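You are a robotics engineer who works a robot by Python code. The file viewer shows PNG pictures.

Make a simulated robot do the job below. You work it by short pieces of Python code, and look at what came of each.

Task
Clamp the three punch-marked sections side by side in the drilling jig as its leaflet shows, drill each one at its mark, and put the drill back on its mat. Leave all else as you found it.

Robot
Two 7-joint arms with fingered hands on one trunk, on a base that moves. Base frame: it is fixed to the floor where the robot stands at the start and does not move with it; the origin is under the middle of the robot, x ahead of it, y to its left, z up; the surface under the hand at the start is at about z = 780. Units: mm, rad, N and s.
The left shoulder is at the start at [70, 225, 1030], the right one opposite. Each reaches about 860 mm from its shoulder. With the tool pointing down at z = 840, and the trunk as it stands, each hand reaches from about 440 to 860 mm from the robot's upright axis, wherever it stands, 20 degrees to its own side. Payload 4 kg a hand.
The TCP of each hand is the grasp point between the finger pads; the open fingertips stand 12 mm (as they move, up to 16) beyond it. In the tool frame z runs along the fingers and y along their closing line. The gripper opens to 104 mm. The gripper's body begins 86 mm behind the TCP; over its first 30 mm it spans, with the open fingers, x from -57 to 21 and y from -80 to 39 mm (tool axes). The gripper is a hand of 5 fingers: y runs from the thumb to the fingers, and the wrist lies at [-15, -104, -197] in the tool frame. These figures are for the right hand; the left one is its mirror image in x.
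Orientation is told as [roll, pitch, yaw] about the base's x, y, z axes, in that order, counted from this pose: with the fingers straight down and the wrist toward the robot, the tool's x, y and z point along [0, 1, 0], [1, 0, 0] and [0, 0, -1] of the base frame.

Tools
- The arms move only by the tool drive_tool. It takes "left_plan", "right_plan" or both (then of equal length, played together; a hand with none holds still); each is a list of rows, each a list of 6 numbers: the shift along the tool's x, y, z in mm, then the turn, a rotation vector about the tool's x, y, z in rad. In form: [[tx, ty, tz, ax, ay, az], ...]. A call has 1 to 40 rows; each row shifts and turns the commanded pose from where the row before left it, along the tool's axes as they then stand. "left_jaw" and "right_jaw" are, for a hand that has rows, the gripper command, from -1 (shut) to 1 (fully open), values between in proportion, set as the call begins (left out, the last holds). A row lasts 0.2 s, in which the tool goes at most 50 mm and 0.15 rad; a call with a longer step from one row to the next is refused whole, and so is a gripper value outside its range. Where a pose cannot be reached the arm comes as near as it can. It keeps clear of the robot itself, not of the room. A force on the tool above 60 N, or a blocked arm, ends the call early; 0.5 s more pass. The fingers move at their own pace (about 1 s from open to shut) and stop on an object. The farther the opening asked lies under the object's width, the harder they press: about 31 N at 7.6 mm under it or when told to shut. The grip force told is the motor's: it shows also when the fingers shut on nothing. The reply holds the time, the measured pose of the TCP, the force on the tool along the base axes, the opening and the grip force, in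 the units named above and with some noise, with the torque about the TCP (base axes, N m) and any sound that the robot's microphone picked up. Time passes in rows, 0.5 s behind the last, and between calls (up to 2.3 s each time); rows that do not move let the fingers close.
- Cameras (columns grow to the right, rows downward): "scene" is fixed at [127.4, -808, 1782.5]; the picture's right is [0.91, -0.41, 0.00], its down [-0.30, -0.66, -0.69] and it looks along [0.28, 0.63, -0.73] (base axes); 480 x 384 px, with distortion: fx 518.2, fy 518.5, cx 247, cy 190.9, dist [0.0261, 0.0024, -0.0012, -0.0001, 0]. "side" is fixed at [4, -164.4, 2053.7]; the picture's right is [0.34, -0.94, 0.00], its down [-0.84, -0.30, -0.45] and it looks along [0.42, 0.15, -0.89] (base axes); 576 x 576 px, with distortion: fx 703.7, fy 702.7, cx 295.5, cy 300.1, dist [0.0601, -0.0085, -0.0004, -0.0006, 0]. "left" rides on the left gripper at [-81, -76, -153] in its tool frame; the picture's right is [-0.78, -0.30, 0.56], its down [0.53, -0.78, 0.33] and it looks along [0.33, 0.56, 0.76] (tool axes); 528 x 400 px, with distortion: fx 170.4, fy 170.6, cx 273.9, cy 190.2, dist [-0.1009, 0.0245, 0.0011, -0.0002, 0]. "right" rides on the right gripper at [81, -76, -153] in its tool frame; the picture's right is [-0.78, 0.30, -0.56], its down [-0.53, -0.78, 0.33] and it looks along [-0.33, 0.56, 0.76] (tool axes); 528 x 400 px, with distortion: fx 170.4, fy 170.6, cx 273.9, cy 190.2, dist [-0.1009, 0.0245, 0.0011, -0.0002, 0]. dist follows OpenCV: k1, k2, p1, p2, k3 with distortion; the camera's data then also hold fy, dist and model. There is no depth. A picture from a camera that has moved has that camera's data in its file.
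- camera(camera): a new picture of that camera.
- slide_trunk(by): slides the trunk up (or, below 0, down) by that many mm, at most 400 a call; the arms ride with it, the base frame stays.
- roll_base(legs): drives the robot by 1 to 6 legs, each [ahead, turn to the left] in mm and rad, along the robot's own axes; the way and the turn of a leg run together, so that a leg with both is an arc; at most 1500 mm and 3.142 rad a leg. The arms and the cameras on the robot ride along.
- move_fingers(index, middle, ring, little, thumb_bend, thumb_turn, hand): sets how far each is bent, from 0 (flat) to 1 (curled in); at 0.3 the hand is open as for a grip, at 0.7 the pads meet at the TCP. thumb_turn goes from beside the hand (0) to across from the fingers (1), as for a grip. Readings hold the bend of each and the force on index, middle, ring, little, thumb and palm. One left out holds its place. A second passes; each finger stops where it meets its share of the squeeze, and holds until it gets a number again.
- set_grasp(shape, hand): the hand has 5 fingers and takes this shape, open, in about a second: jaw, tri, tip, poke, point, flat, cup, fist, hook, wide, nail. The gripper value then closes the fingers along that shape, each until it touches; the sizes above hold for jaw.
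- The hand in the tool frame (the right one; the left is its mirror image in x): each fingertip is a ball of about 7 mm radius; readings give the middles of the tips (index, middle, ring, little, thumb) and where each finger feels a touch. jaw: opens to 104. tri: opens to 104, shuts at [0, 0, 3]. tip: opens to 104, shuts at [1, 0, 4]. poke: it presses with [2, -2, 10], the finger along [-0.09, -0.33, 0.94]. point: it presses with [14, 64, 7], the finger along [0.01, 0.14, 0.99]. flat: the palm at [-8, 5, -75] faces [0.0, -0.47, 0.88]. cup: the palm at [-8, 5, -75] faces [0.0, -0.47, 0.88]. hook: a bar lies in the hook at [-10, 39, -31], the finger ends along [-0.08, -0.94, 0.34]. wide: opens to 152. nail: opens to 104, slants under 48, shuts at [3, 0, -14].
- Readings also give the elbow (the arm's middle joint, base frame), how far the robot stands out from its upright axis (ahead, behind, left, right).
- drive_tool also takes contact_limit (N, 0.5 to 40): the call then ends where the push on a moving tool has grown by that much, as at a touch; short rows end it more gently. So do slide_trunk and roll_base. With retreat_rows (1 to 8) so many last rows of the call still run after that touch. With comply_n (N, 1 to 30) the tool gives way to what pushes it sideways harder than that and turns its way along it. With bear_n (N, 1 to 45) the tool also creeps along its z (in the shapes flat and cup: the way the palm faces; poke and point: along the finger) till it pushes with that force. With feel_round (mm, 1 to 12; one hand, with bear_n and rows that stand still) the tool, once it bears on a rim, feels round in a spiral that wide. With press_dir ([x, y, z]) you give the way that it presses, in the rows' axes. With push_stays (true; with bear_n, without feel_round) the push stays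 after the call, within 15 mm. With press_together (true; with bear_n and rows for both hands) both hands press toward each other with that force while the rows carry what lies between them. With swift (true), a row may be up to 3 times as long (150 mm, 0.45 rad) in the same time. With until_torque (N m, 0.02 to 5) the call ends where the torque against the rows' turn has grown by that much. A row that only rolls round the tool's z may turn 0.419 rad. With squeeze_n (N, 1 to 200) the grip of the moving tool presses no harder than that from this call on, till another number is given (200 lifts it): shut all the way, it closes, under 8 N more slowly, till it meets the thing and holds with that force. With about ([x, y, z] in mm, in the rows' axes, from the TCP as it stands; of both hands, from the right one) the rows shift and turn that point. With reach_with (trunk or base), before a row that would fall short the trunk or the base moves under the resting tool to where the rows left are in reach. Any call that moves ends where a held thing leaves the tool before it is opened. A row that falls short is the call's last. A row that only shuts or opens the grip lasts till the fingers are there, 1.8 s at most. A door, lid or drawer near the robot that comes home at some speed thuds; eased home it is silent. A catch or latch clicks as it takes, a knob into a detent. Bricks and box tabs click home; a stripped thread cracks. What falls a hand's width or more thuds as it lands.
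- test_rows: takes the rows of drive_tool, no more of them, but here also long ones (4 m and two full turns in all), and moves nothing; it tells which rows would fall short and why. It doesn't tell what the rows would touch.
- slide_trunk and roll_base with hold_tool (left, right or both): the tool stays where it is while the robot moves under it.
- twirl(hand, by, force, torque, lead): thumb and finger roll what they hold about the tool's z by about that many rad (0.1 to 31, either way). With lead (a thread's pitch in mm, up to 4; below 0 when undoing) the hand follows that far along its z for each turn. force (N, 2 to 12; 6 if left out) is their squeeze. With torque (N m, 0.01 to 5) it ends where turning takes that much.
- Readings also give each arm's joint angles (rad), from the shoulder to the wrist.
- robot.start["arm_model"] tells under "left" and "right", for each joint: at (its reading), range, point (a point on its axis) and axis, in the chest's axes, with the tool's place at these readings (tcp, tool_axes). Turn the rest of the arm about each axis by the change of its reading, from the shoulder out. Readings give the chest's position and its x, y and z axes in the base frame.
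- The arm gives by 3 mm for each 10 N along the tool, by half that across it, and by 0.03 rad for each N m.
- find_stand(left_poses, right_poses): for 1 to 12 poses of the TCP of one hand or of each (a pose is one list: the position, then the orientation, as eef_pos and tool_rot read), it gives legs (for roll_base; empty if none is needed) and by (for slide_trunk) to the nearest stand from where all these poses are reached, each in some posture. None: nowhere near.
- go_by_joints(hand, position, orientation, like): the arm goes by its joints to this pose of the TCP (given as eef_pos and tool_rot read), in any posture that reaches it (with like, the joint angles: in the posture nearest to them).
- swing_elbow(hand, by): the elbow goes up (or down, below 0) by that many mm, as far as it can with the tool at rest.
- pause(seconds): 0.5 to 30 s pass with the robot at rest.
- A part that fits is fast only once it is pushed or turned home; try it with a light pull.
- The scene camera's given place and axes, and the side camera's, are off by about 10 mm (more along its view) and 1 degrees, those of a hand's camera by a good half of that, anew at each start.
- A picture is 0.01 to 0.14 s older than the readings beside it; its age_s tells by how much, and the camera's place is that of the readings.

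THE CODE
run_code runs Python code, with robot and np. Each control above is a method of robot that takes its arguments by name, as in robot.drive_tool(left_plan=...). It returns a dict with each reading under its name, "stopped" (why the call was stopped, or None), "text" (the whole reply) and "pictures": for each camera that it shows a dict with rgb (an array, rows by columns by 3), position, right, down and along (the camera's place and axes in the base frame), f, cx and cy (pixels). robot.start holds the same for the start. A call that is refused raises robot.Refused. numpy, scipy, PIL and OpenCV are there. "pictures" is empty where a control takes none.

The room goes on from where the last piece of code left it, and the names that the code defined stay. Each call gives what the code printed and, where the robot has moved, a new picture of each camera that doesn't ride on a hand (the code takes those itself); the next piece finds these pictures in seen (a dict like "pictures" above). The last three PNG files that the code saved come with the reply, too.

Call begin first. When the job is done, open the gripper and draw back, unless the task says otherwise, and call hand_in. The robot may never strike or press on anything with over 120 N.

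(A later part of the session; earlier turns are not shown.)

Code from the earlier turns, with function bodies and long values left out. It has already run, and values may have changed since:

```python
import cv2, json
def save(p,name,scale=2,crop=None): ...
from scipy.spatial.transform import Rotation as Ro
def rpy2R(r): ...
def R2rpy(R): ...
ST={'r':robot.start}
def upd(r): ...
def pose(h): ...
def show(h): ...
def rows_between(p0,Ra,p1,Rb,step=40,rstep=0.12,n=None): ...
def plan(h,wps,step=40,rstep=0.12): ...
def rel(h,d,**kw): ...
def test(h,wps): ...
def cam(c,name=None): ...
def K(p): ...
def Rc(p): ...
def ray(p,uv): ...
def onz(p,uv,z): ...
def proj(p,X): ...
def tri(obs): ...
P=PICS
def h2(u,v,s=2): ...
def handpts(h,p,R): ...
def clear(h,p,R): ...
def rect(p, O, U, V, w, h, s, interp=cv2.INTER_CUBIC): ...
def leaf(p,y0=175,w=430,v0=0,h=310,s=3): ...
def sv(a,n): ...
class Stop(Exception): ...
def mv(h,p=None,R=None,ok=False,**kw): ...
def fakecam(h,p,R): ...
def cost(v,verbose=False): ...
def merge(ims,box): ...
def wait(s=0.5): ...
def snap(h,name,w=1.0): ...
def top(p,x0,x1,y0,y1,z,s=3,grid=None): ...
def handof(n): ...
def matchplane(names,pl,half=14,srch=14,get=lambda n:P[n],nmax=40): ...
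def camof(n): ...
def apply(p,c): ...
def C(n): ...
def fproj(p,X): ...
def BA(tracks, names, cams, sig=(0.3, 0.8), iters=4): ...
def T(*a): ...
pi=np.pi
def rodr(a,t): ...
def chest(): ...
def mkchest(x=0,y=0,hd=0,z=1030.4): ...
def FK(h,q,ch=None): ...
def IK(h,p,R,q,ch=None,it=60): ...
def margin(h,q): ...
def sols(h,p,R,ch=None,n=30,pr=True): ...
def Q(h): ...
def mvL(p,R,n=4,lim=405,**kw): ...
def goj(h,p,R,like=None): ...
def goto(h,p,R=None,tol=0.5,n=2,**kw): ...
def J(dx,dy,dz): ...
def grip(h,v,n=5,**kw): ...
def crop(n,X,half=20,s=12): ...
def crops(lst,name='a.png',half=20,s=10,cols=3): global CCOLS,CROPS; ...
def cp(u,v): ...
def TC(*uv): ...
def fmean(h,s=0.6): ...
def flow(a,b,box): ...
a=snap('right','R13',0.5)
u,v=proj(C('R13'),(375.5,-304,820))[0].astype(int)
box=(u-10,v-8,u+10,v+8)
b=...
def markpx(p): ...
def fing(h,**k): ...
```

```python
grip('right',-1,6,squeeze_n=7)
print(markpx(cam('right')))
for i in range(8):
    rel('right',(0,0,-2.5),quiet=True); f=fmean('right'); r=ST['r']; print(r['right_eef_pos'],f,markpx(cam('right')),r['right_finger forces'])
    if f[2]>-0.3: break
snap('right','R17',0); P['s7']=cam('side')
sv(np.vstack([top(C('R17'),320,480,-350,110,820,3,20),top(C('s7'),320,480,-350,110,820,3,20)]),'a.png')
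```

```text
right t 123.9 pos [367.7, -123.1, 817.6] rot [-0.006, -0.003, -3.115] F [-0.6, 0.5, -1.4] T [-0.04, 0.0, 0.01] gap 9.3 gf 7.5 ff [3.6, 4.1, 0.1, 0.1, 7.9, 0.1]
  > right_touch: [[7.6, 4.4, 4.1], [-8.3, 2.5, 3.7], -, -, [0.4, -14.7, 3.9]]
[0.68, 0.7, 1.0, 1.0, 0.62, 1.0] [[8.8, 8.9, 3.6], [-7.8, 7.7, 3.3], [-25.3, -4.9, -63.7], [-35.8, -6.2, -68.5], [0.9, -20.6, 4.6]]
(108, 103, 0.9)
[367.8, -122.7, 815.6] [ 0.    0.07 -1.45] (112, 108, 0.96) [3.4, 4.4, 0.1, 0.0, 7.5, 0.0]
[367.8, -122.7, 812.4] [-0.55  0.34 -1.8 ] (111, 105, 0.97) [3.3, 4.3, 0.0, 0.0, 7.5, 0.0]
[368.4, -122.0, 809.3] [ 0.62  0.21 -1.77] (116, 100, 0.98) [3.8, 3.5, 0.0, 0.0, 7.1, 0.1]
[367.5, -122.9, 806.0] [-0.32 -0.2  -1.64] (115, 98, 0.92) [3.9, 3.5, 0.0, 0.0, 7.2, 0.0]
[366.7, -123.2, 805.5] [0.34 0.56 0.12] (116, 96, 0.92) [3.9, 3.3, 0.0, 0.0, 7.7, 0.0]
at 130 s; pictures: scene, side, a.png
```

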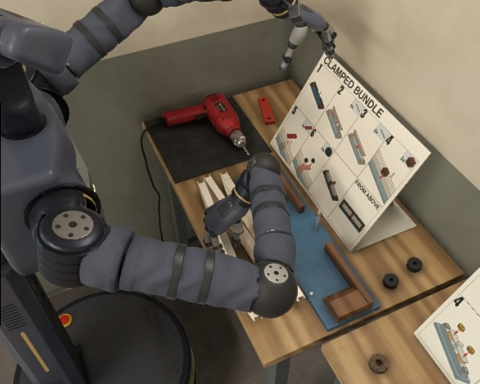

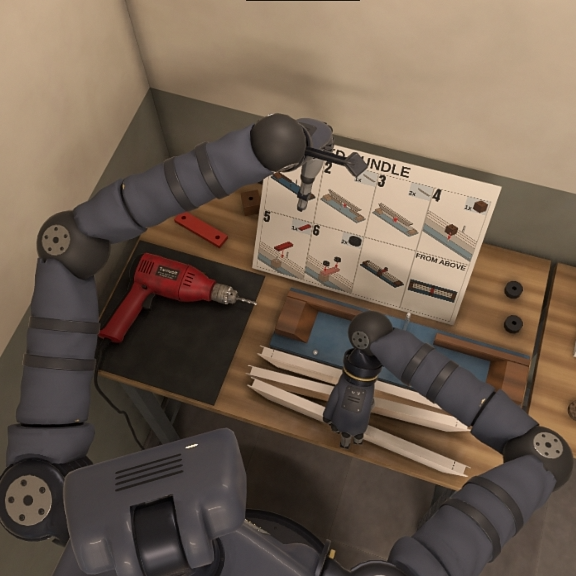

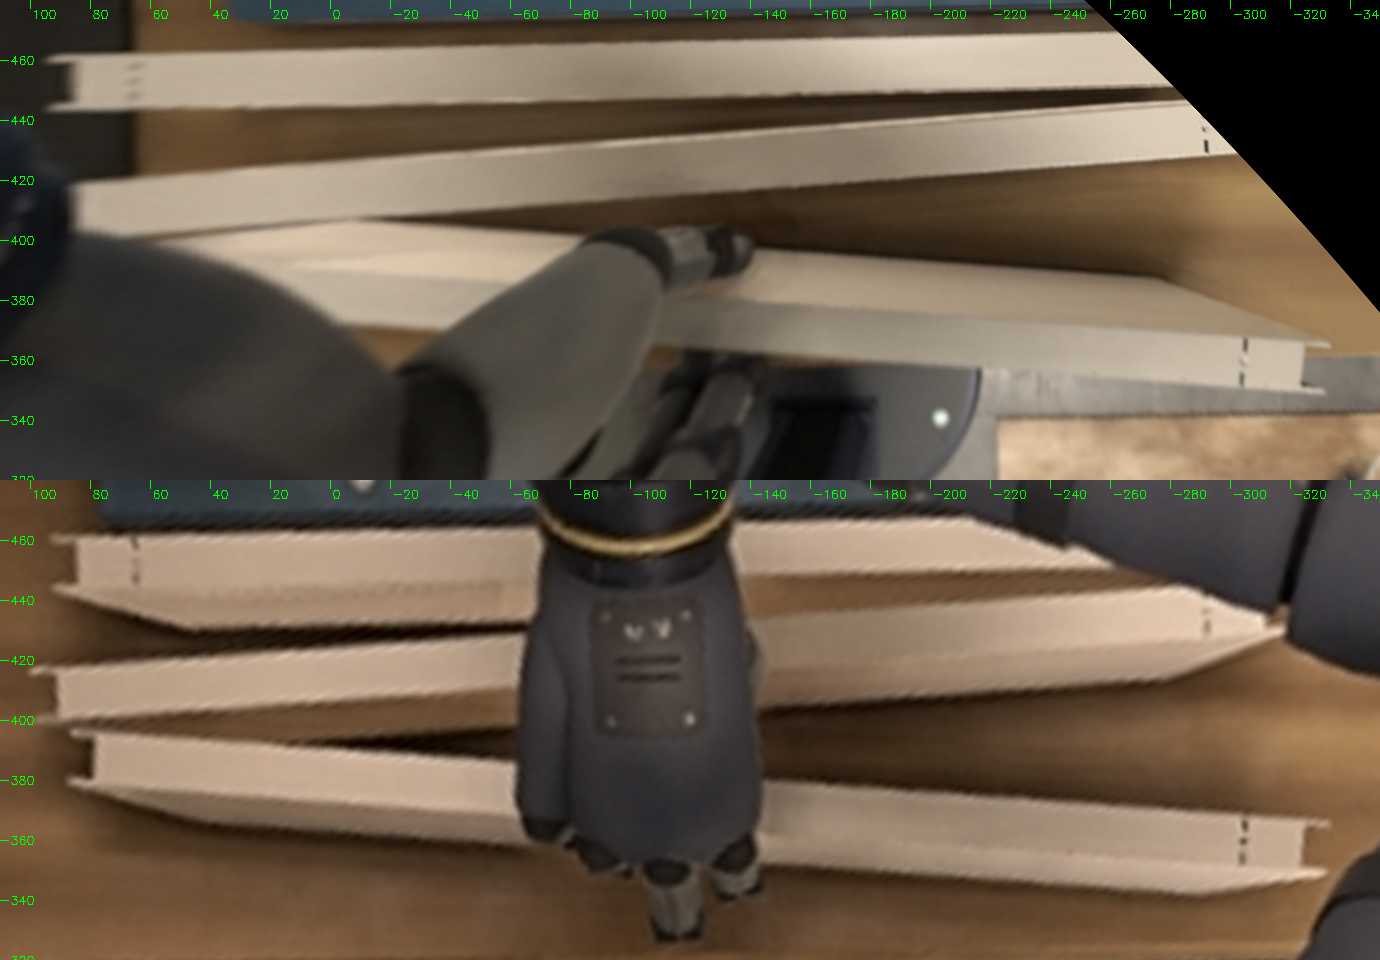

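```python
rel('right',(0,0,60),step=12)
for i in range(8):
    r=wait(0.5); print(r['time'],markpx(cam('right')),r['right_fingertips'][0],r['right_finger forces'],r['right_mean force'])
save(snap('right','R18',0),'a.png',2)
```

```text
right t 131.0 pos [370.5, -122.9, 864.4] rot [-0.006, -0.003, -3.115] F [-0.3, -0.1, -1.5] T [0.01, 0.0, 0.01] gap 9.0 gf 7.4 ff [3.6, 4.0, 0.0, 0.0, 7.6, 0.0]
  > right_touch: [[9.3, 3.5, 5.5], [-7.3, 3.2, 3.1], -, -, [0.6, -15.1, 4.1]]
131.5 (114, 102, 0.97) [9.1, 9.0, 5.1] [3.6, 4.0, 0.0, 0.0, 7.6, 0.0] [0.48, -0.36, -1.39]
132.0 (114, 102, 0.97) [9.1, 9.0, 5.1] [3.6, 4.0, 0.0, 0.0, 7.6, 0.0] [0.55, -0.08, -1.64]
132.5 (114, 102, 0.96) [9.1, 9.0, 5.1] [3.6, 4.0, 0.1, 0.1, 7.5, 0.1] [-0.09, -0.2, -1.58]
133.0 (114, 102, 0.97) [9.1, 9.0, 5.1] [3.7, 4.0, 0.1, 0.0, 7.6, 0.1] [0.22, -0.13, -1.76]
133.5 (114, 102, 0.96) [9.1, 9.0, 5.1] [3.6, 4.0, 0.0, 0.0, 7.5, 0.0] [-0.17, -0.02, -1.35]
134.0 (114, 102, 0.96) [9.1, 9.0, 5.1] [3.7, 4.1, 0.0, 0.0, 7.7, 0.0] [-0.09, 0.03, -1.72]
134.5 (114, 102, 0.96) [9.1, 9.0, 5.1] [3.7, 4.0, 0.0, 0.0, 7.6, 0.1] [0.05, -0.1, -1.63]
135.0 (114, 102, 0.96) [9.1, 9.0, 5.1] [3.6, 4.0, 0.0, 0.1, 7.6, 0.1] [0.05, -0.5, -1.56]
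at 135 s; pictures: scene, side, a.png
```

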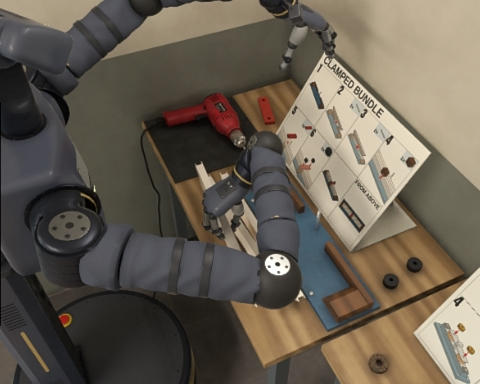

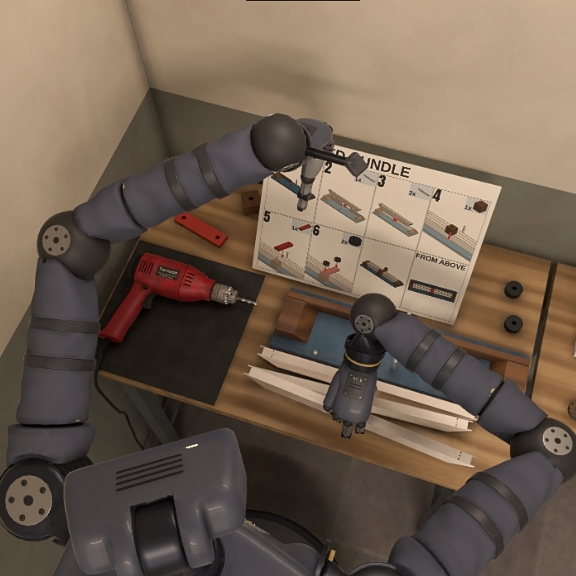

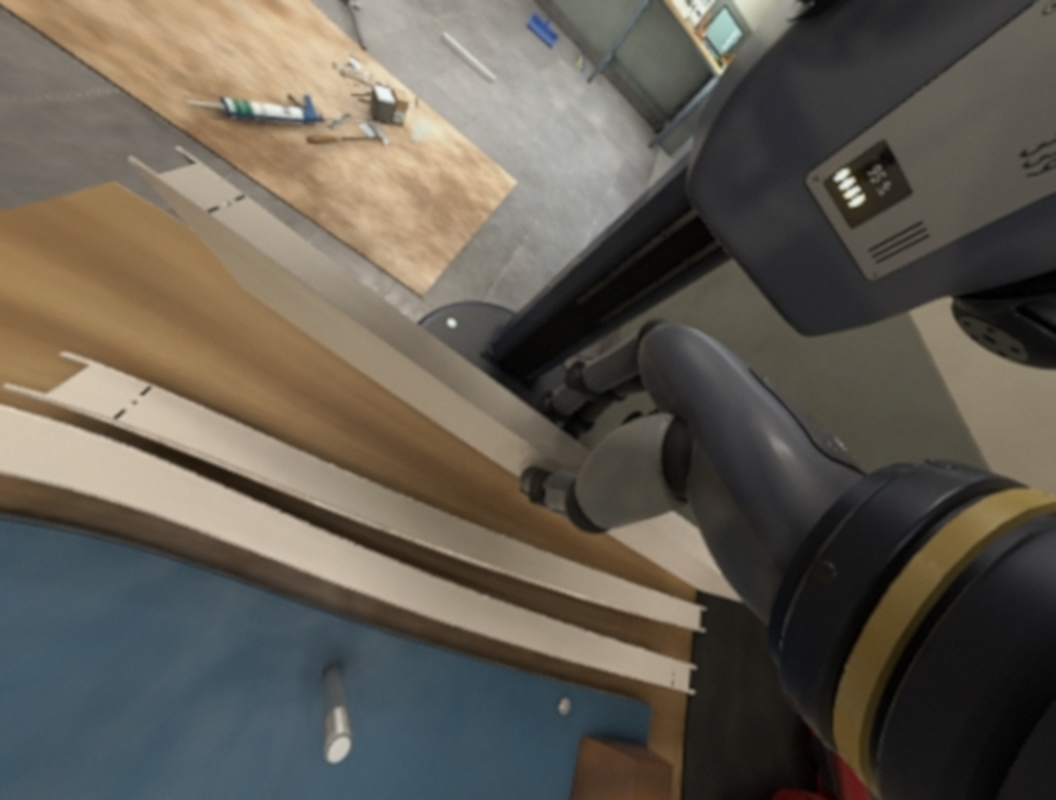

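```python
def smooth(h,p,R,n=30,quiet=False,**kw):
    p0,Ra=pose(h); Rb=Ra if R is None else (R if np.ndim(R)==2 else rpy2R(R)); p=p0 if p is None else np.array(p,float)
    rv=Ro.from_matrix(Ra.T@Rb).as_rotvec(); s=(1-np.cos(np.linspace(0,np.pi,n+1)))/2; rows=[];Rr=Ra
    for d in np.diff(s): rows.append([float(x) for x in np.r_[Rr.T@(p-p0)*d,rv*d]]); Rr=Rr@Ro.from_rotvec(rv*d).as_matrix()
    r=upd(robot.drive_tool(**{h+'_plan':rows},**kw))
    if not quiet: show(h)
    if r['stopped']: raise Stop(r['stopped'])
smooth('right',(400,-125,908),None,10)
smooth('right',(440,-140,908),(0,0,pi/2),32); print(markpx(cam('right')),Q('right'))
smooth('right',(480,-156,908),(0,0,0.12),32); print(markpx(cam('right')),Q('right'))
save(snap('right','R19',1),'a.png',2)
```

```text
right t 138.2 pos [396.0, -124.5, 909.8] rot [0.0, 0.003, -3.116] F [0.7, 0.8, -1.0] T [0.06, 0.03, -0.01] gap 9.0 gf 7.0 ff [3.7, 4.1, 0.0, 0.1, 7.6, 0.0]
  > right_touch: [[9.4, 4.7, 5.3], [-8.0, 3.8, 2.3], -, -, [0.8, -14.7, 4.5]]
right t 145.5 pos [440.1, -139.2, 907.7] rot [0.003, -0.004, 1.574] F [-0.7, 0.2, -1.4] T [0.02, 0.01, 0.02] gap 9.0 gf 6.9 ff [3.5, 4.0, 0.0, 0.0, 7.6, 0.0]
  > right_touch: [[10.6, 3.8, 5.2], [-6.9, 2.4, 2.8], -, -, [1.0, -15.1, 4.1]]
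(113, 102, 0.86) [ 1.66   0.995 -1.667  1.977  2.021 -1.011 -0.723]
right t 152.2 pos [479.4, -157.1, 907.0] rot [0.005, 0.001, 0.114] F [0.2, -0.1, -1.7] T [-0.01, 0.01, 0.02] gap 9.0 gf 7.2 ff [3.6, 4.0, 0.0, 0.0, 7.5, 0.0]
  > right_touch: [[10.2, 3.4, 4.7], [-8.9, 2.7, 2.9], -, -, [1.2, -15.8, 4.1]]
(112, 102, 0.86) [ 1.777  0.927 -1.787  2.258  1.002 -1.253  1.342]
at 153 s; pictures: scene, side, a.png
```

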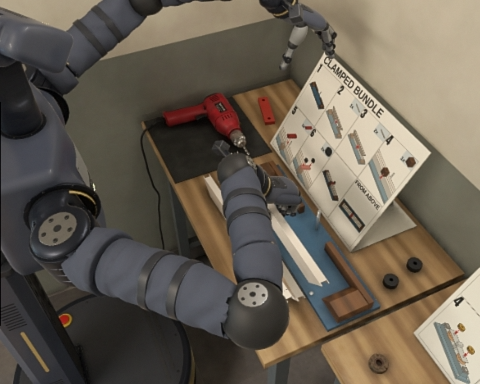

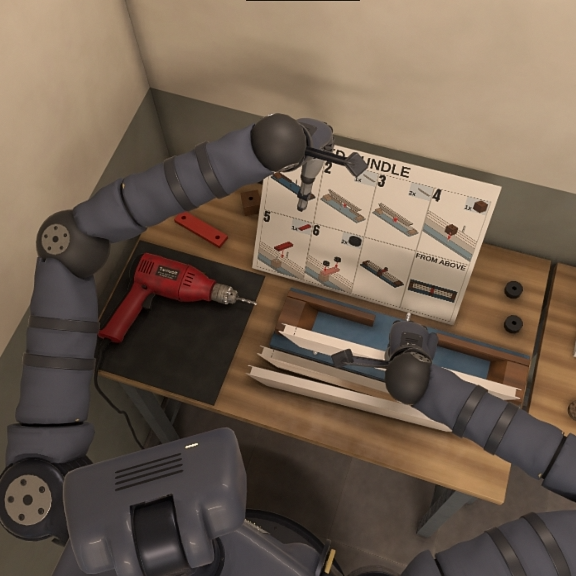

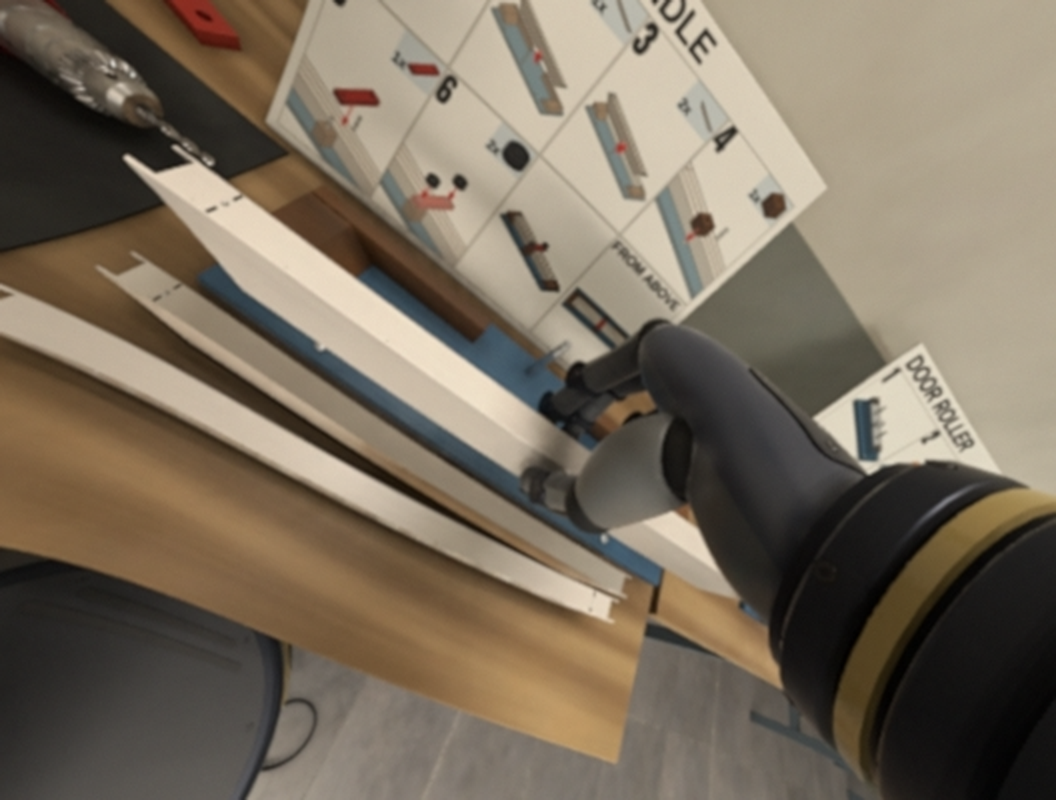

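```python
smooth('right',(554,-156,908),(0,0,0.118),10)
smooth('right',(554,-156,850),(0,0,0.118),10)
snap('right','R20',1); P['s8']=cam('side'); snap('left','L8',0); show('right')
z=pose('right')[0][2]+14.5
sv(np.vstack([top(C(n),490,610,-400,80,z,2.9,20) for n in('R20','s8','L8')]),'a.png')
```

```text
right t 155.6 pos [555.2, -155.6, 908.5] rot [-0.001, -0.003, 0.122] F [-0.1, -0.1, -2.0] T [-0.01, 0.0, 0.05] gap 9.0 gf 7.2 ff [3.4, 4.2, 0.0, 0.0, 7.5, 0.1]
  > right_touch: [[10.0, 3.9, 5.2], [-7.4, 3.0, 3.5], -, -, [1.1, -15.1, 4.4]]
right t 157.7 pos [554.4, -157.0, 848.3] rot [-0.006, 0.001, 0.116] F [0.2, 0.4, -2.0] T [-0.03, 0.01, 0.0] gap 9.0 gf 6.8 ff [3.4, 4.1, 0.1, 0.0, 7.5, 0.0]
  > right_touch: [[9.8, 4.1, 5.6], [-7.4, 3.8, 4.1], -, -, [1.6, -15.2, 4.1]]
right t 158.7 pos [554.6, -156.9, 848.5] rot [-0.006, -0.001, 0.116] F [1.1, 0.5, -0.8] T [0.01, -0.03, -0.02] gap 9.0 gf 7.2 ff [3.3, 4.2, 0.0, 0.1, 7.5, 0.1]
  > right_touch: [[10.3, 4.0, 4.7], [-7.9, 2.9, 3.5], -, -, [0.9, -14.8, 3.8]]
at 159 s; pictures: scene, side, a.png
```

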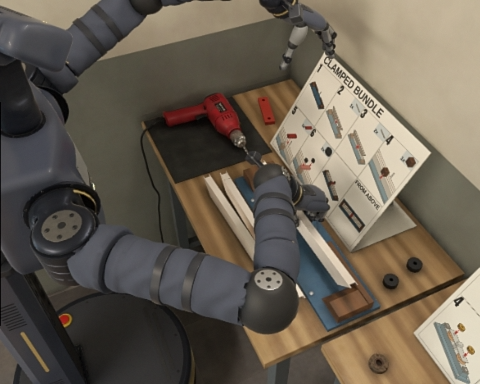

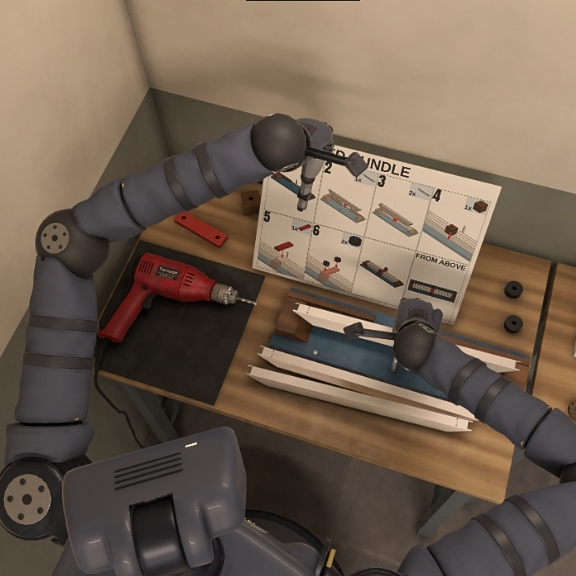

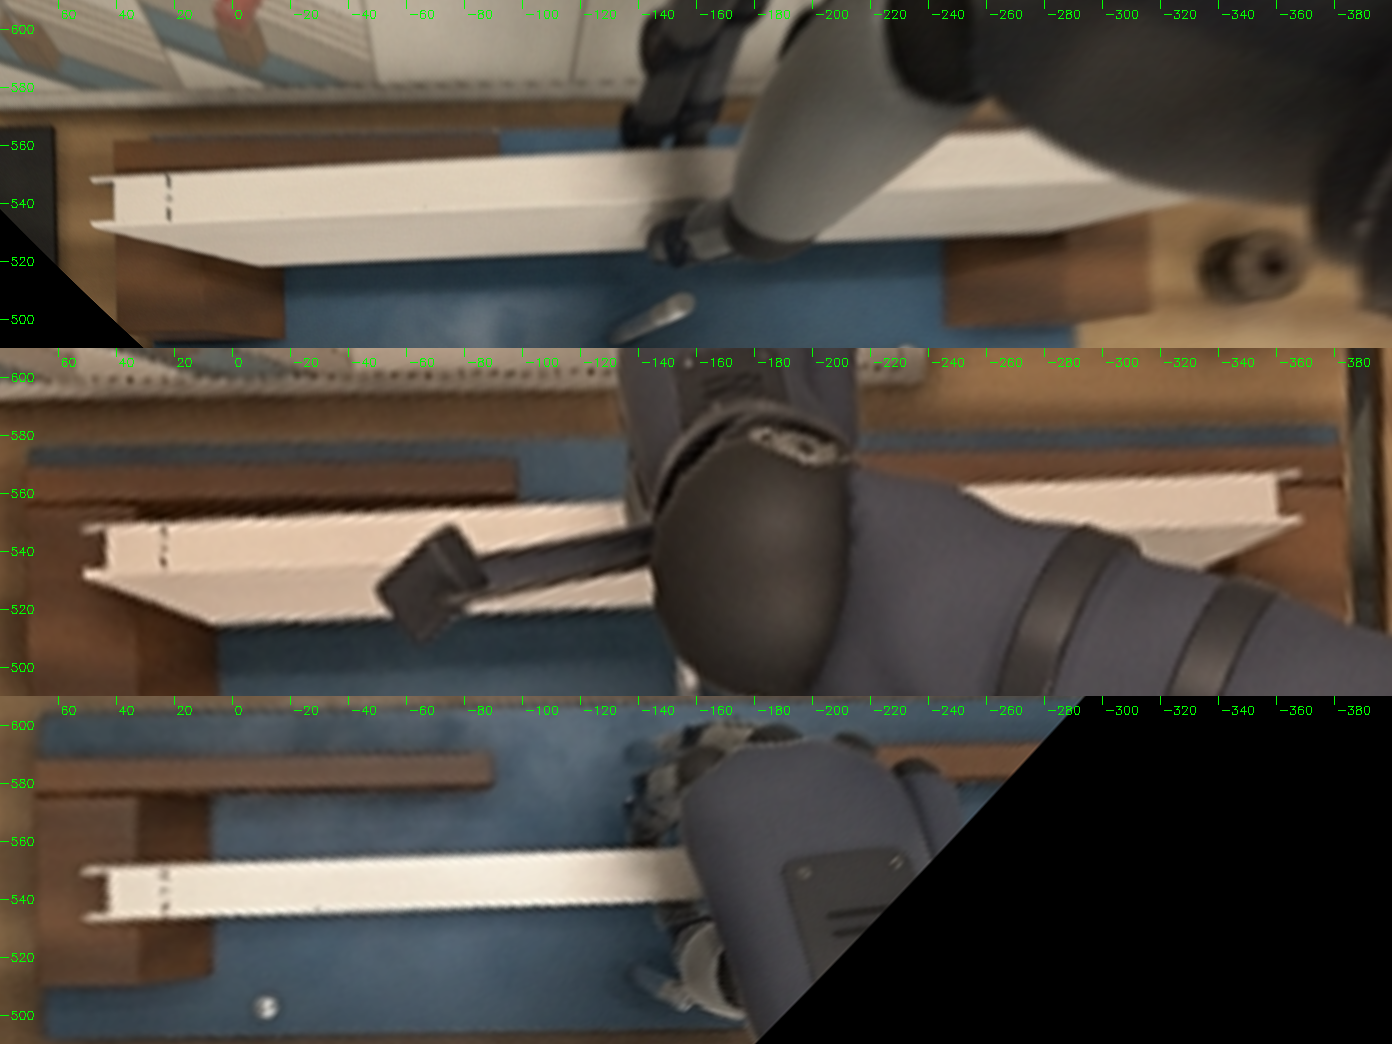

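```python
test('right',[((554,-156,908),None),((384,-156,908),(0,0,0.095)),((384,-156,806),None),((380,-170,840),(0.25,0,0.02)),((380,-170,806),None)])
```

```text
right hand would fall short: row 7 (row 7: joint 4 at its end (1 is at the shoulder); short by 23.0 mm and 0.0 rad; the last pose is in reach with the trunk moved by 50.0 mm; with reach_with the robot looks for a place from which the rows are in reach)
right fingertips at the last pose, as now bent (base frame): [[388.0, -159.0, 805.0], [387.0, -177.0, 802.0], [376.0, -211.0, 864.0], [374.0, -223.0, 866.0], [359.0, -168.0, 804.0]]
at 159 s; pictures: scene, side
```

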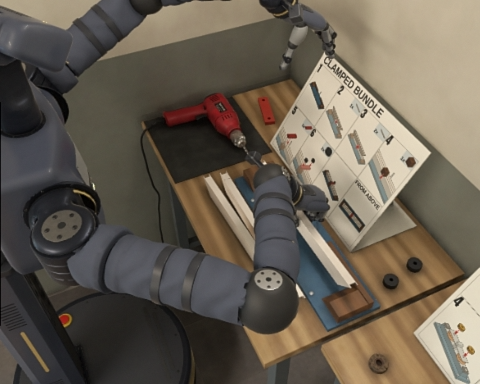

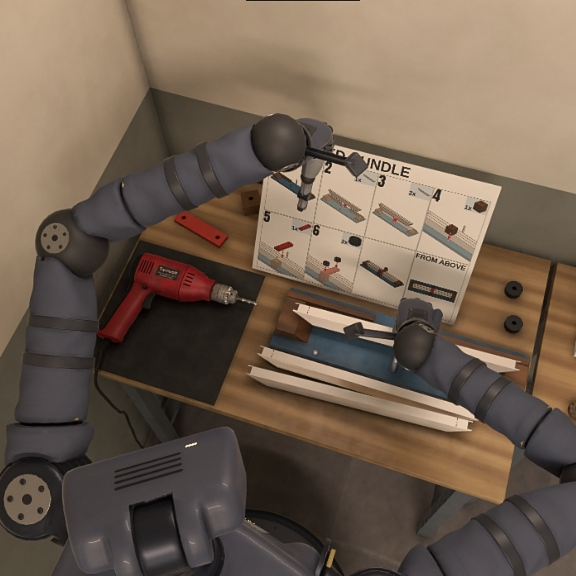

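```python
smooth('right',(554,-156,905),(0,0,0.095),10)
upd(robot.slide_trunk(by=100,hold_tool='right')); show('right'); print(markpx(cam('right')),ST['r']['stands out'],ST['r']['chest position'])
test('right',[((450,-156,905),None),((380,-156,850),(0,0,0.095)),((380,-156,806),None),((376,-170,840),(0.25,0,0.02)),((376,-170,806),None)])
```

```text
right t 161.2 pos [552.1, -154.1, 905.2] rot [-0.001, 0.006, 0.091] F [-1.2, -0.3, -1.3] T [0.02, 0.0, -0.02] gap 9.0 gf 7.0 ff [3.5, 4.2, 0.0, 0.0, 7.6, 0.1]
  > right_touch: [[10.1, 4.2, 5.7], [-8.3, 2.9, 4.2], -, -, [0.7, -14.6, 3.6]]
right t 163.4 pos [552.2, -154.0, 904.7] rot [-0.001, 0.006, 0.091] F [0.4, 0.1, -1.5] T [-0.02, -0.01, -0.02] gap 9.0 gf 7.2 ff [3.4, 4.3, 0.0, 0.0, 7.5, 0.1]
  > right_touch: [[10.5, 3.8, 3.9], [-7.4, 3.1, 3.1], -, -, [1.3, -14.8, 4.1]]
(112, 102, 0.92) [725.0, 270.0, 373.0, 517.0] [0.9, 0.2, 1202.2]
every row is in reach
right fingertips at the last pose, as now bent (base frame): [[386.0, -161.0, 804.0], [385.0, -179.0, 801.0], [374.0, -213.0, 863.0], [372.0, -225.0, 865.0], [357.0, -170.0, 803.0]]
at 163 s; pictures: scene, side
```

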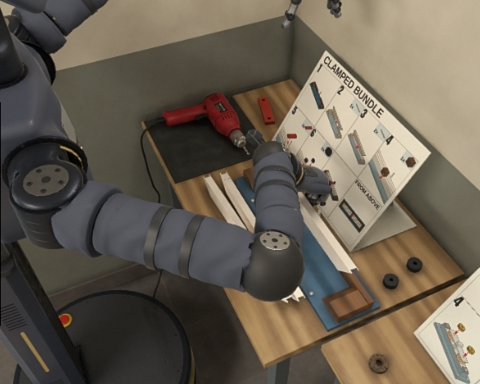

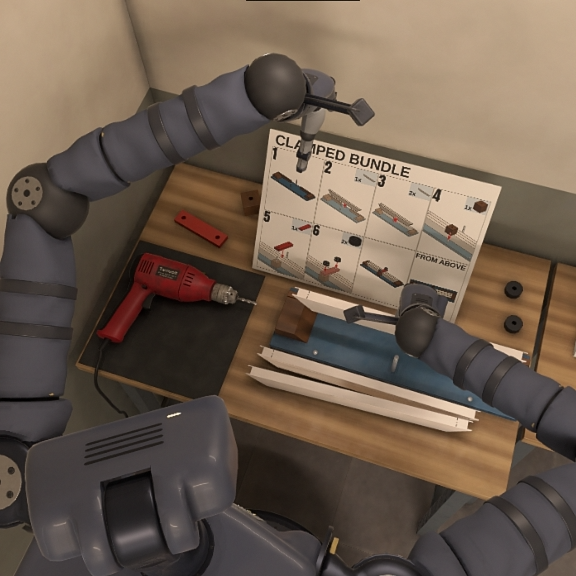

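```python
def lower(h,zmax,step=2.0,thr=-0.3,n=20,d=(0,0,-1),verbose=True):
    for i in range(n):
        rel(h,np.array(d)*step,quiet=True); f=fmean(h); p=pose(h)[0]
        if verbose: print(p,f)
        if f[2]>thr or p[2]<zmax: break
    return p,f
smooth('right',(450,-156,905),None,12)
smooth('right',(378,-156,850),(0,0,0.095),14)
smooth('right',(378,-156,810),(0,0,0.095),10)
lower('right',802)
grip('right',-0.4,5)
rel('right',(0,0,40),step=12)
snap('right','R21',1); P['s9']=cam('side')
sv(np.vstack([top(C(n),330,480,-400,110,820,2.7,20) for n in('R21','s9')]),'a.png')
```

```text
right t 166.3 pos [449.6, -157.4, 906.1] rot [-0.002, 0.002, 0.091] F [0.8, -0.3, -1.7] T [-0.04, 0.0, -0.01] gap 9.0 gf 7.3 ff [3.4, 4.2, 0.1, 0.0, 7.6, 0.0]
  > right_touch: [[9.7, 4.4, 4.9], [-8.1, 3.4, 3.1], -, -, [0.6, -14.7, 3.8]]
right t 169.5 pos [378.5, -155.6, 851.3] rot [0.0, 0.003, 0.101] F [-0.2, 0.2, -2.6] T [-0.02, 0.0, 0.0] gap 9.0 gf 6.7 ff [3.4, 4.3, 0.0, 0.0, 7.4, 0.0]
  > right_touch: [[9.2, 4.3, 4.5], [-8.0, 3.5, 2.8], -, -, [0.9, -14.7, 4.0]]
right t 171.8 pos [379.5, -156.2, 808.8] rot [0.001, -0.002, 0.094] F [-0.4, 0.3, -1.7] T [-0.03, -0.03, -0.02] gap 9.0 gf 7.0 ff [3.4, 4.1, 0.0, 0.0, 7.5, 0.1]
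  > right_touch: [[9.8, 4.2, 5.0], [-8.0, 2.9, 3.6], -, -, [1.1, -14.9, 4.6]]
[ 380.8 -155.1  806.8] [ 0.   -0.39 -1.53]
[ 379.5 -154.6  806.2] [-0.46 -0.45  0.12]
right t 176.1 pos [379.7, -154.8, 805.9] rot [0.001, -0.002, 0.094] F [-0.4, 0.1, -0.2] T [-0.01, -0.02, 0.0] gap 31.6 gf 0.1 ff [0.0, 0.1, 0.0, 0.1, 0.1, 0.0]
[0.58, 0.58, 0.95, 0.96, 0.58, 1.0] [[8.8, 23.7, 3.7], [-8.6, 22.6, 3.8], [-24.7, -6.9, -55.4], [-36.4, -9.1, -62.4], [-0.2, -24.0, 2.7]]
right t 177.4 pos [378.0, -156.8, 844.4] rot [0.001, -0.002, 0.094] F [0.3, 0.3, -0.4] T [-0.01, 0.0, 0.04] gap 31.6 gf 0.1 ff [0.0, 0.0, 0.0, 0.1, 0.0, 0.1]
at 178 s; pictures: scene, side, a.png
```

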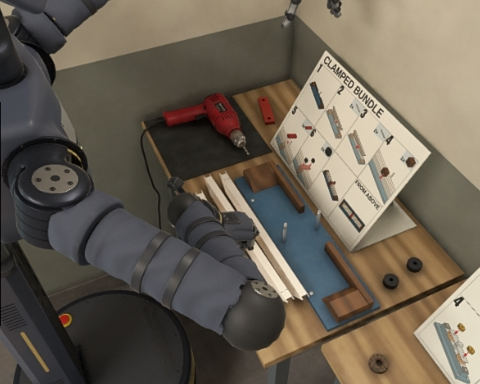

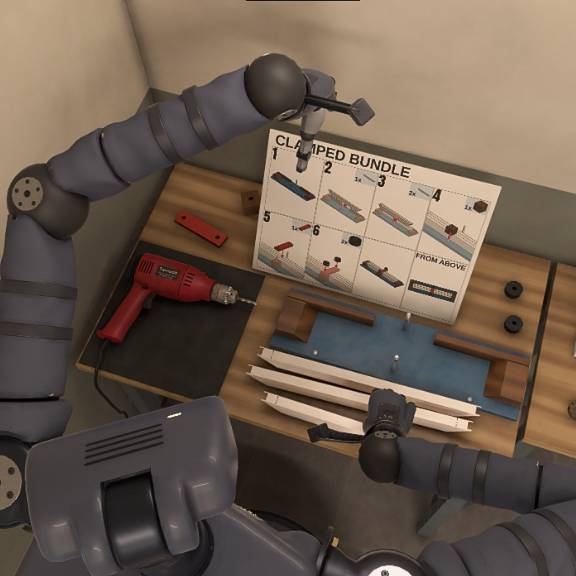

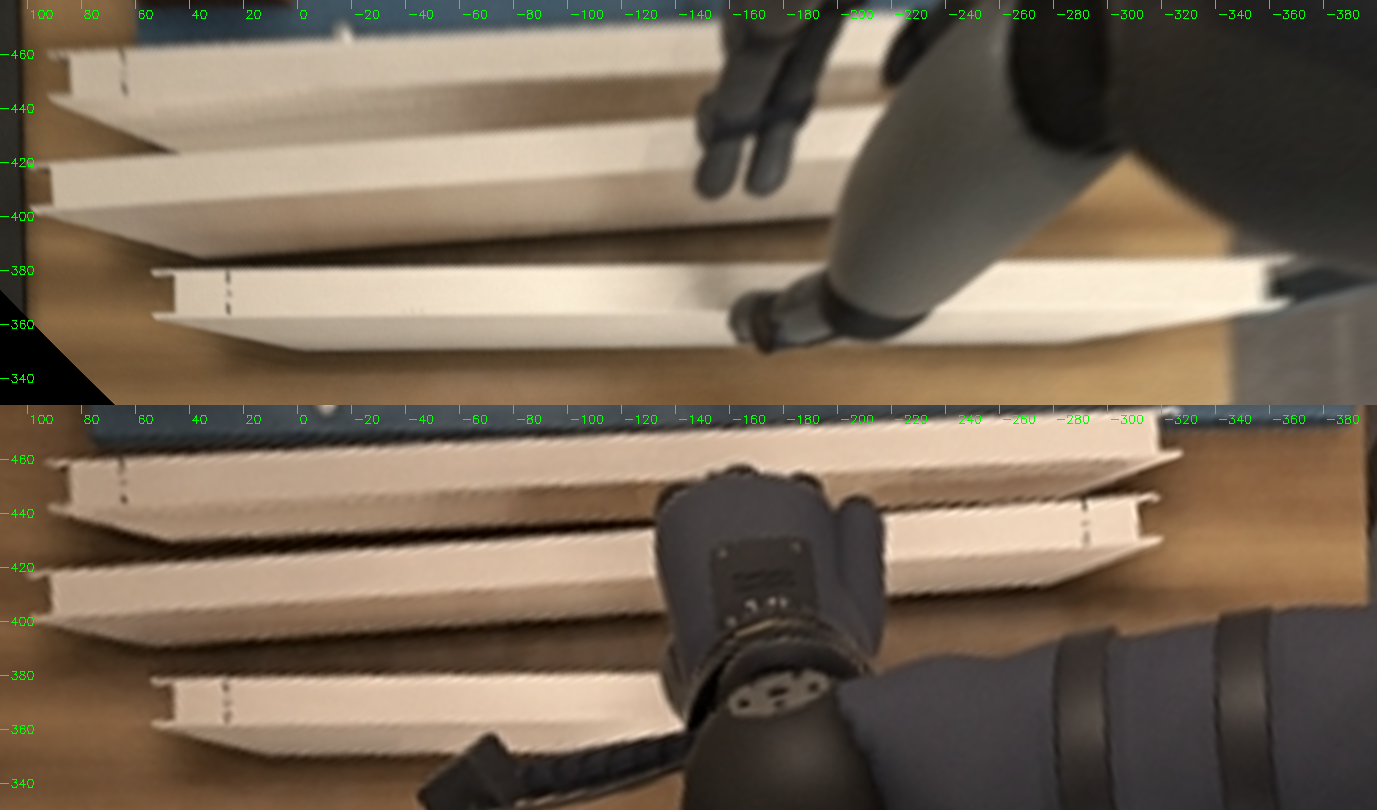

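```python
def rpyR(*r): return rpy2R(r)
Rg=rpyR(0.25,0,0.0117)
goto('right',(375,-171,840),Rg)
mv('right',(375,-171,807),Rg,step=8,contact_limit=4)
goto('right',(375,-171,807),Rg)
grip('right',-1,9,squeeze_n=7)
a=snap('right','R22',0.5); G0=pose('right')
rel('right',(0,0,25),step=8)
for i in range(4):
    r=wait(0.7); print(r['time'],r['right_fingertips'][0],r['right_finger forces'],r['right_mean force'])
b=snap('right','R23',0); P['s10']=cam('side')
sv(np.vstack([top(C('R22'),330,430,-400,110,820,2.7,20),top(C('R23'),330,430,-400,110,820+pose('right')[0][2]-G0[0][2],2.7,20),top(C('s10'),330,430,-400,110,845,2.7,20)]),'a.png'); save(b,'b.png',2)
```

```text
right t 181.6 pos [373.5, -170.7, 840.6] rot [0.254, 0.004, 0.018] F [-0.1, -0.1, -0.3] T [0.01, 0.02, 0.0] gap 31.6 gf 0.0 ff [0.1, 0.0, 0.0, 0.0, 0.0, 0.1]
right t 183.3 pos [376.9, -171.7, 807.3] rot [0.248, 0.002, 0.017] F [-0.5, -0.9, 0.6] T [-0.01, 0.0, -0.04] gap 31.6 gf 0.1 ff [0.1, 0.2, 0.1, 0.2, 0.1, 0.1]
right t 186.0 pos [375.3, -171.2, 806.4] rot [0.245, -0.007, 0.015] F [-0.8, -0.3, -0.6] T [-0.03, -0.05, -0.01] gap 31.3 gf 0.0 ff [0.0, 0.3, 0.0, 0.1, 0.1, 0.0]
  > right_touch: [-, [-8.9, 51.4, -17.9], -, -, -]
right t 188.7 pos [374.7, -171.1, 806.5] rot [0.243, -0.006, 0.018] F [-1.3, -0.4, 0.9] T [-0.03, 0.04, -0.01] gap 12.9 gf 6.9 ff [3.2, 4.5, 0.0, 0.0, 7.8, 0.1]
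  > right_touch: [[9.2, 6.4, 4.6], [-8.9, 7.2, 3.6], -, -, [0.2, -11.0, 3.1]]
[0.66, 0.66, 1.0, 1.0, 0.64, 1.0] [[9.0, 13.3, 3.9], [-8.8, 11.9, 3.9], [-25.2, -5.1, -64.3], [-36.5, -5.8, -70.2], [0.6, -15.4, 2.9]]
right t 190.3 pos [373.6, -170.6, 831.7] rot [0.25, -0.009, 0.017] F [-0.8, -0.7, -1.1] T [-0.05, 0.02, -0.05] gap 12.9 gf 6.4 ff [3.2, 4.5, 0.0, 0.0, 7.7, 0.0]
  > right_touch: [[9.2, 8.0, 3.7], [-8.8, 7.3, 4.0], -, -, [0.3, -10.8, 3.1]]
191.0 [9.0, 13.3, 3.9] [3.1, 4.4, 0.1, 0.1, 7.6, 0.0] [-0.03, 0.16, -1.91]
191.7 [7.9, 12.9, 3.6] [2.4, 5.1, 0.0, 0.0, 7.6, 0.0] [-0.02, 0.17, -1.44]
192.4 [7.9, 12.9, 3.6] [2.4, 5.2, 0.0, 0.0, 7.6, 0.1] [-0.36, 0.07, -1.51]
193.1 [7.9, 12.9, 3.6] [2.4, 5.2, 0.0, 0.0, 7.6, 0.1] [0.09, -0.31, -1.59]
at 193 s; pictures: scene, side, a.png, b.png
```

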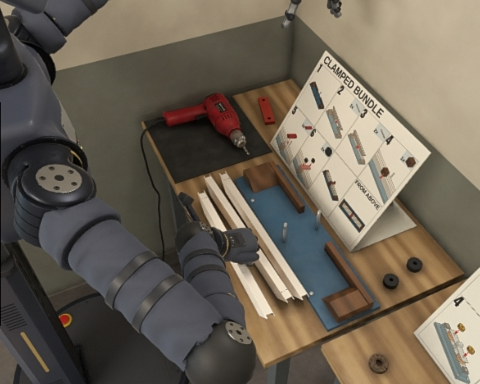

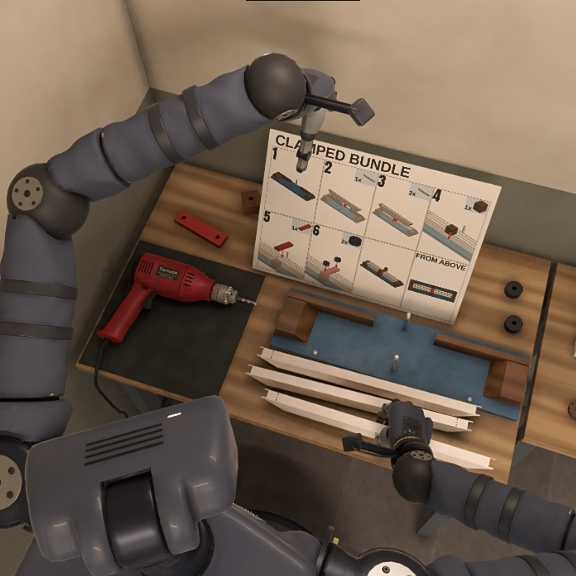

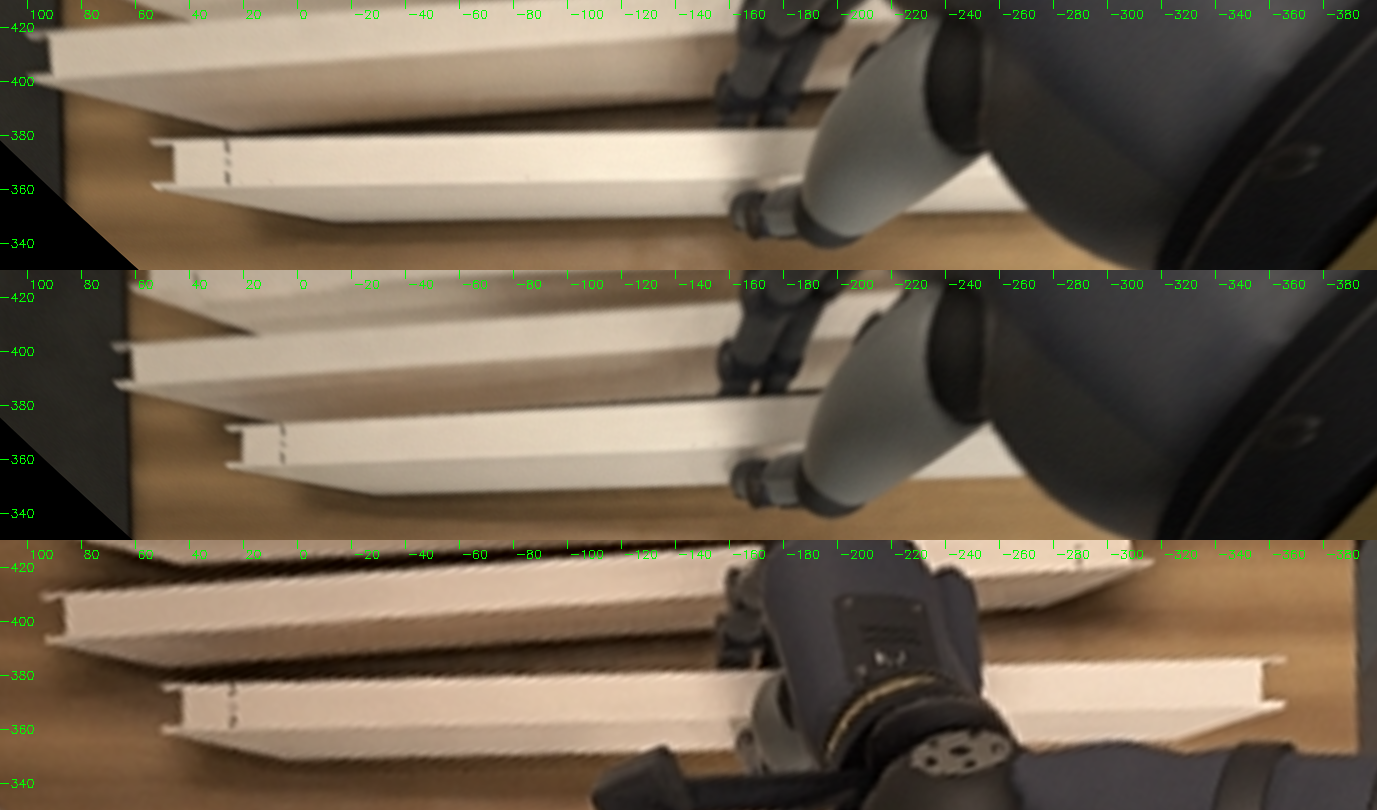

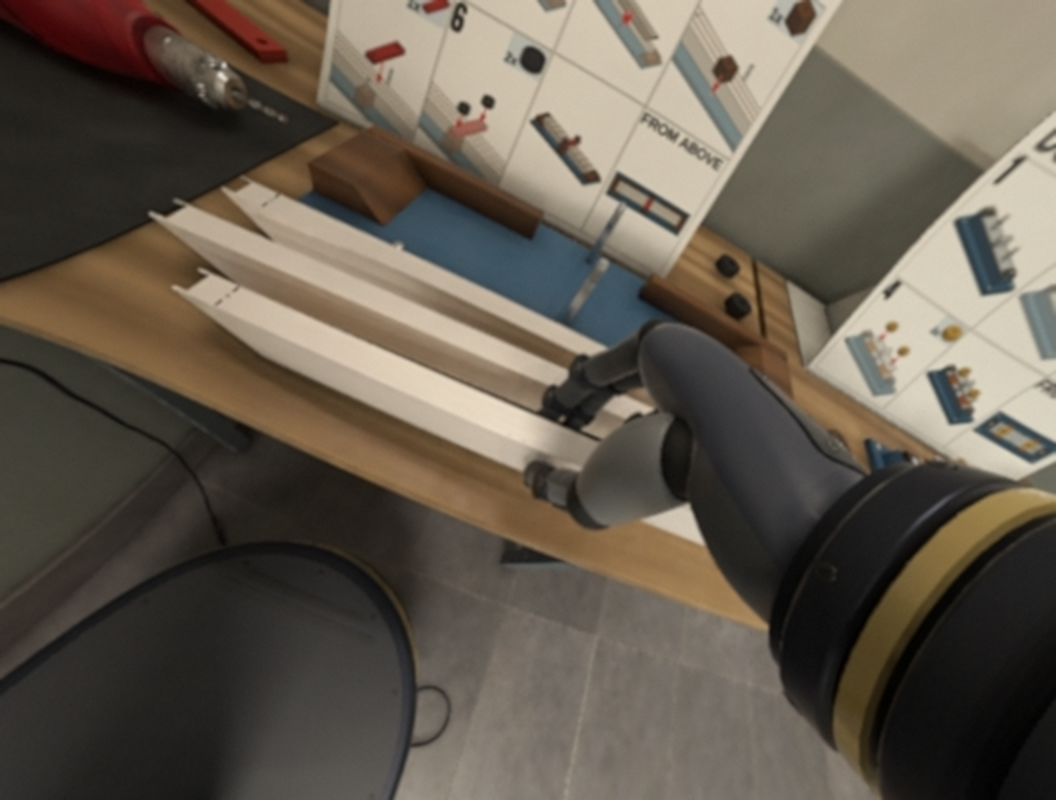

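```python
smooth('right',(374.5,-171,809),None,8)
lower('right',803)
grip('right',-0.45,5)
rel('right',(0,0,35),step=10)
mv('right',(374,-156,842),(0,0,0.02))
snap('right','R24',1); P['s11']=cam('side')
sv(np.vstack([top(C(n),330,480,-400,110,820,2.7,20) for n in('R24','s11')]),'a.png')
```

```text
right t 194.9 pos [375.1, -170.4, 810.5] rot [0.252, -0.009, 0.017] F [0.2, 0.4, -0.9] T [-0.01, -0.03, 0.01] gap 13.1 gf 7.3 ff [2.9, 4.9, 0.0, 0.0, 7.6, 0.0]
  > right_touch: [[7.5, 7.9, 4.4], [-8.1, 6.8, 3.0], -, -, [0.3, -10.7, 2.5]]
[ 374.4 -172.2  807.1] [ 0.43  0.36 -1.15]
[ 373.9 -171.6  806.5] [ 1.43 -0.86  1.87]
right t 199.1 pos [375.0, -171.9, 805.2] rot [0.25, -0.009, 0.017] F [-0.8, 0.0, 0.6] T [0.01, -0.01, 0.01] gap 26.8 gf 0.1 ff [0.1, 0.3, 0.0, 0.0, 0.0, 0.0]
[0.59, 0.59, 0.95, 0.96, 0.6, 1.0] [[7.7, 20.5, 4.4], [-8.8, 20.7, 4.2], [-25.3, -7.4, -56.6], [-36.8, -9.0, -61.6], [-0.2, -22.7, 2.8]]
right t 200.3 pos [374.9, -171.9, 839.8] rot [0.25, -0.009, 0.017] F [0.1, -0.1, 0.5] T [0.03, -0.01, 0.0] gap 26.8 gf 0.1 ff [0.0, 0.0, 0.0, 0.1, 0.0, 0.0]
right t 201.2 pos [374.4, -155.2, 842.3] rot [0.003, 0.004, 0.022] F [-0.3, 0.5, -0.1] T [-0.04, 0.03, -0.01] gap 26.8 gf 0.1 ff [0.0, 0.0, 0.0, 0.0, 0.1, 0.0]
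at 202 s; pictures: scene, side, a.png
```

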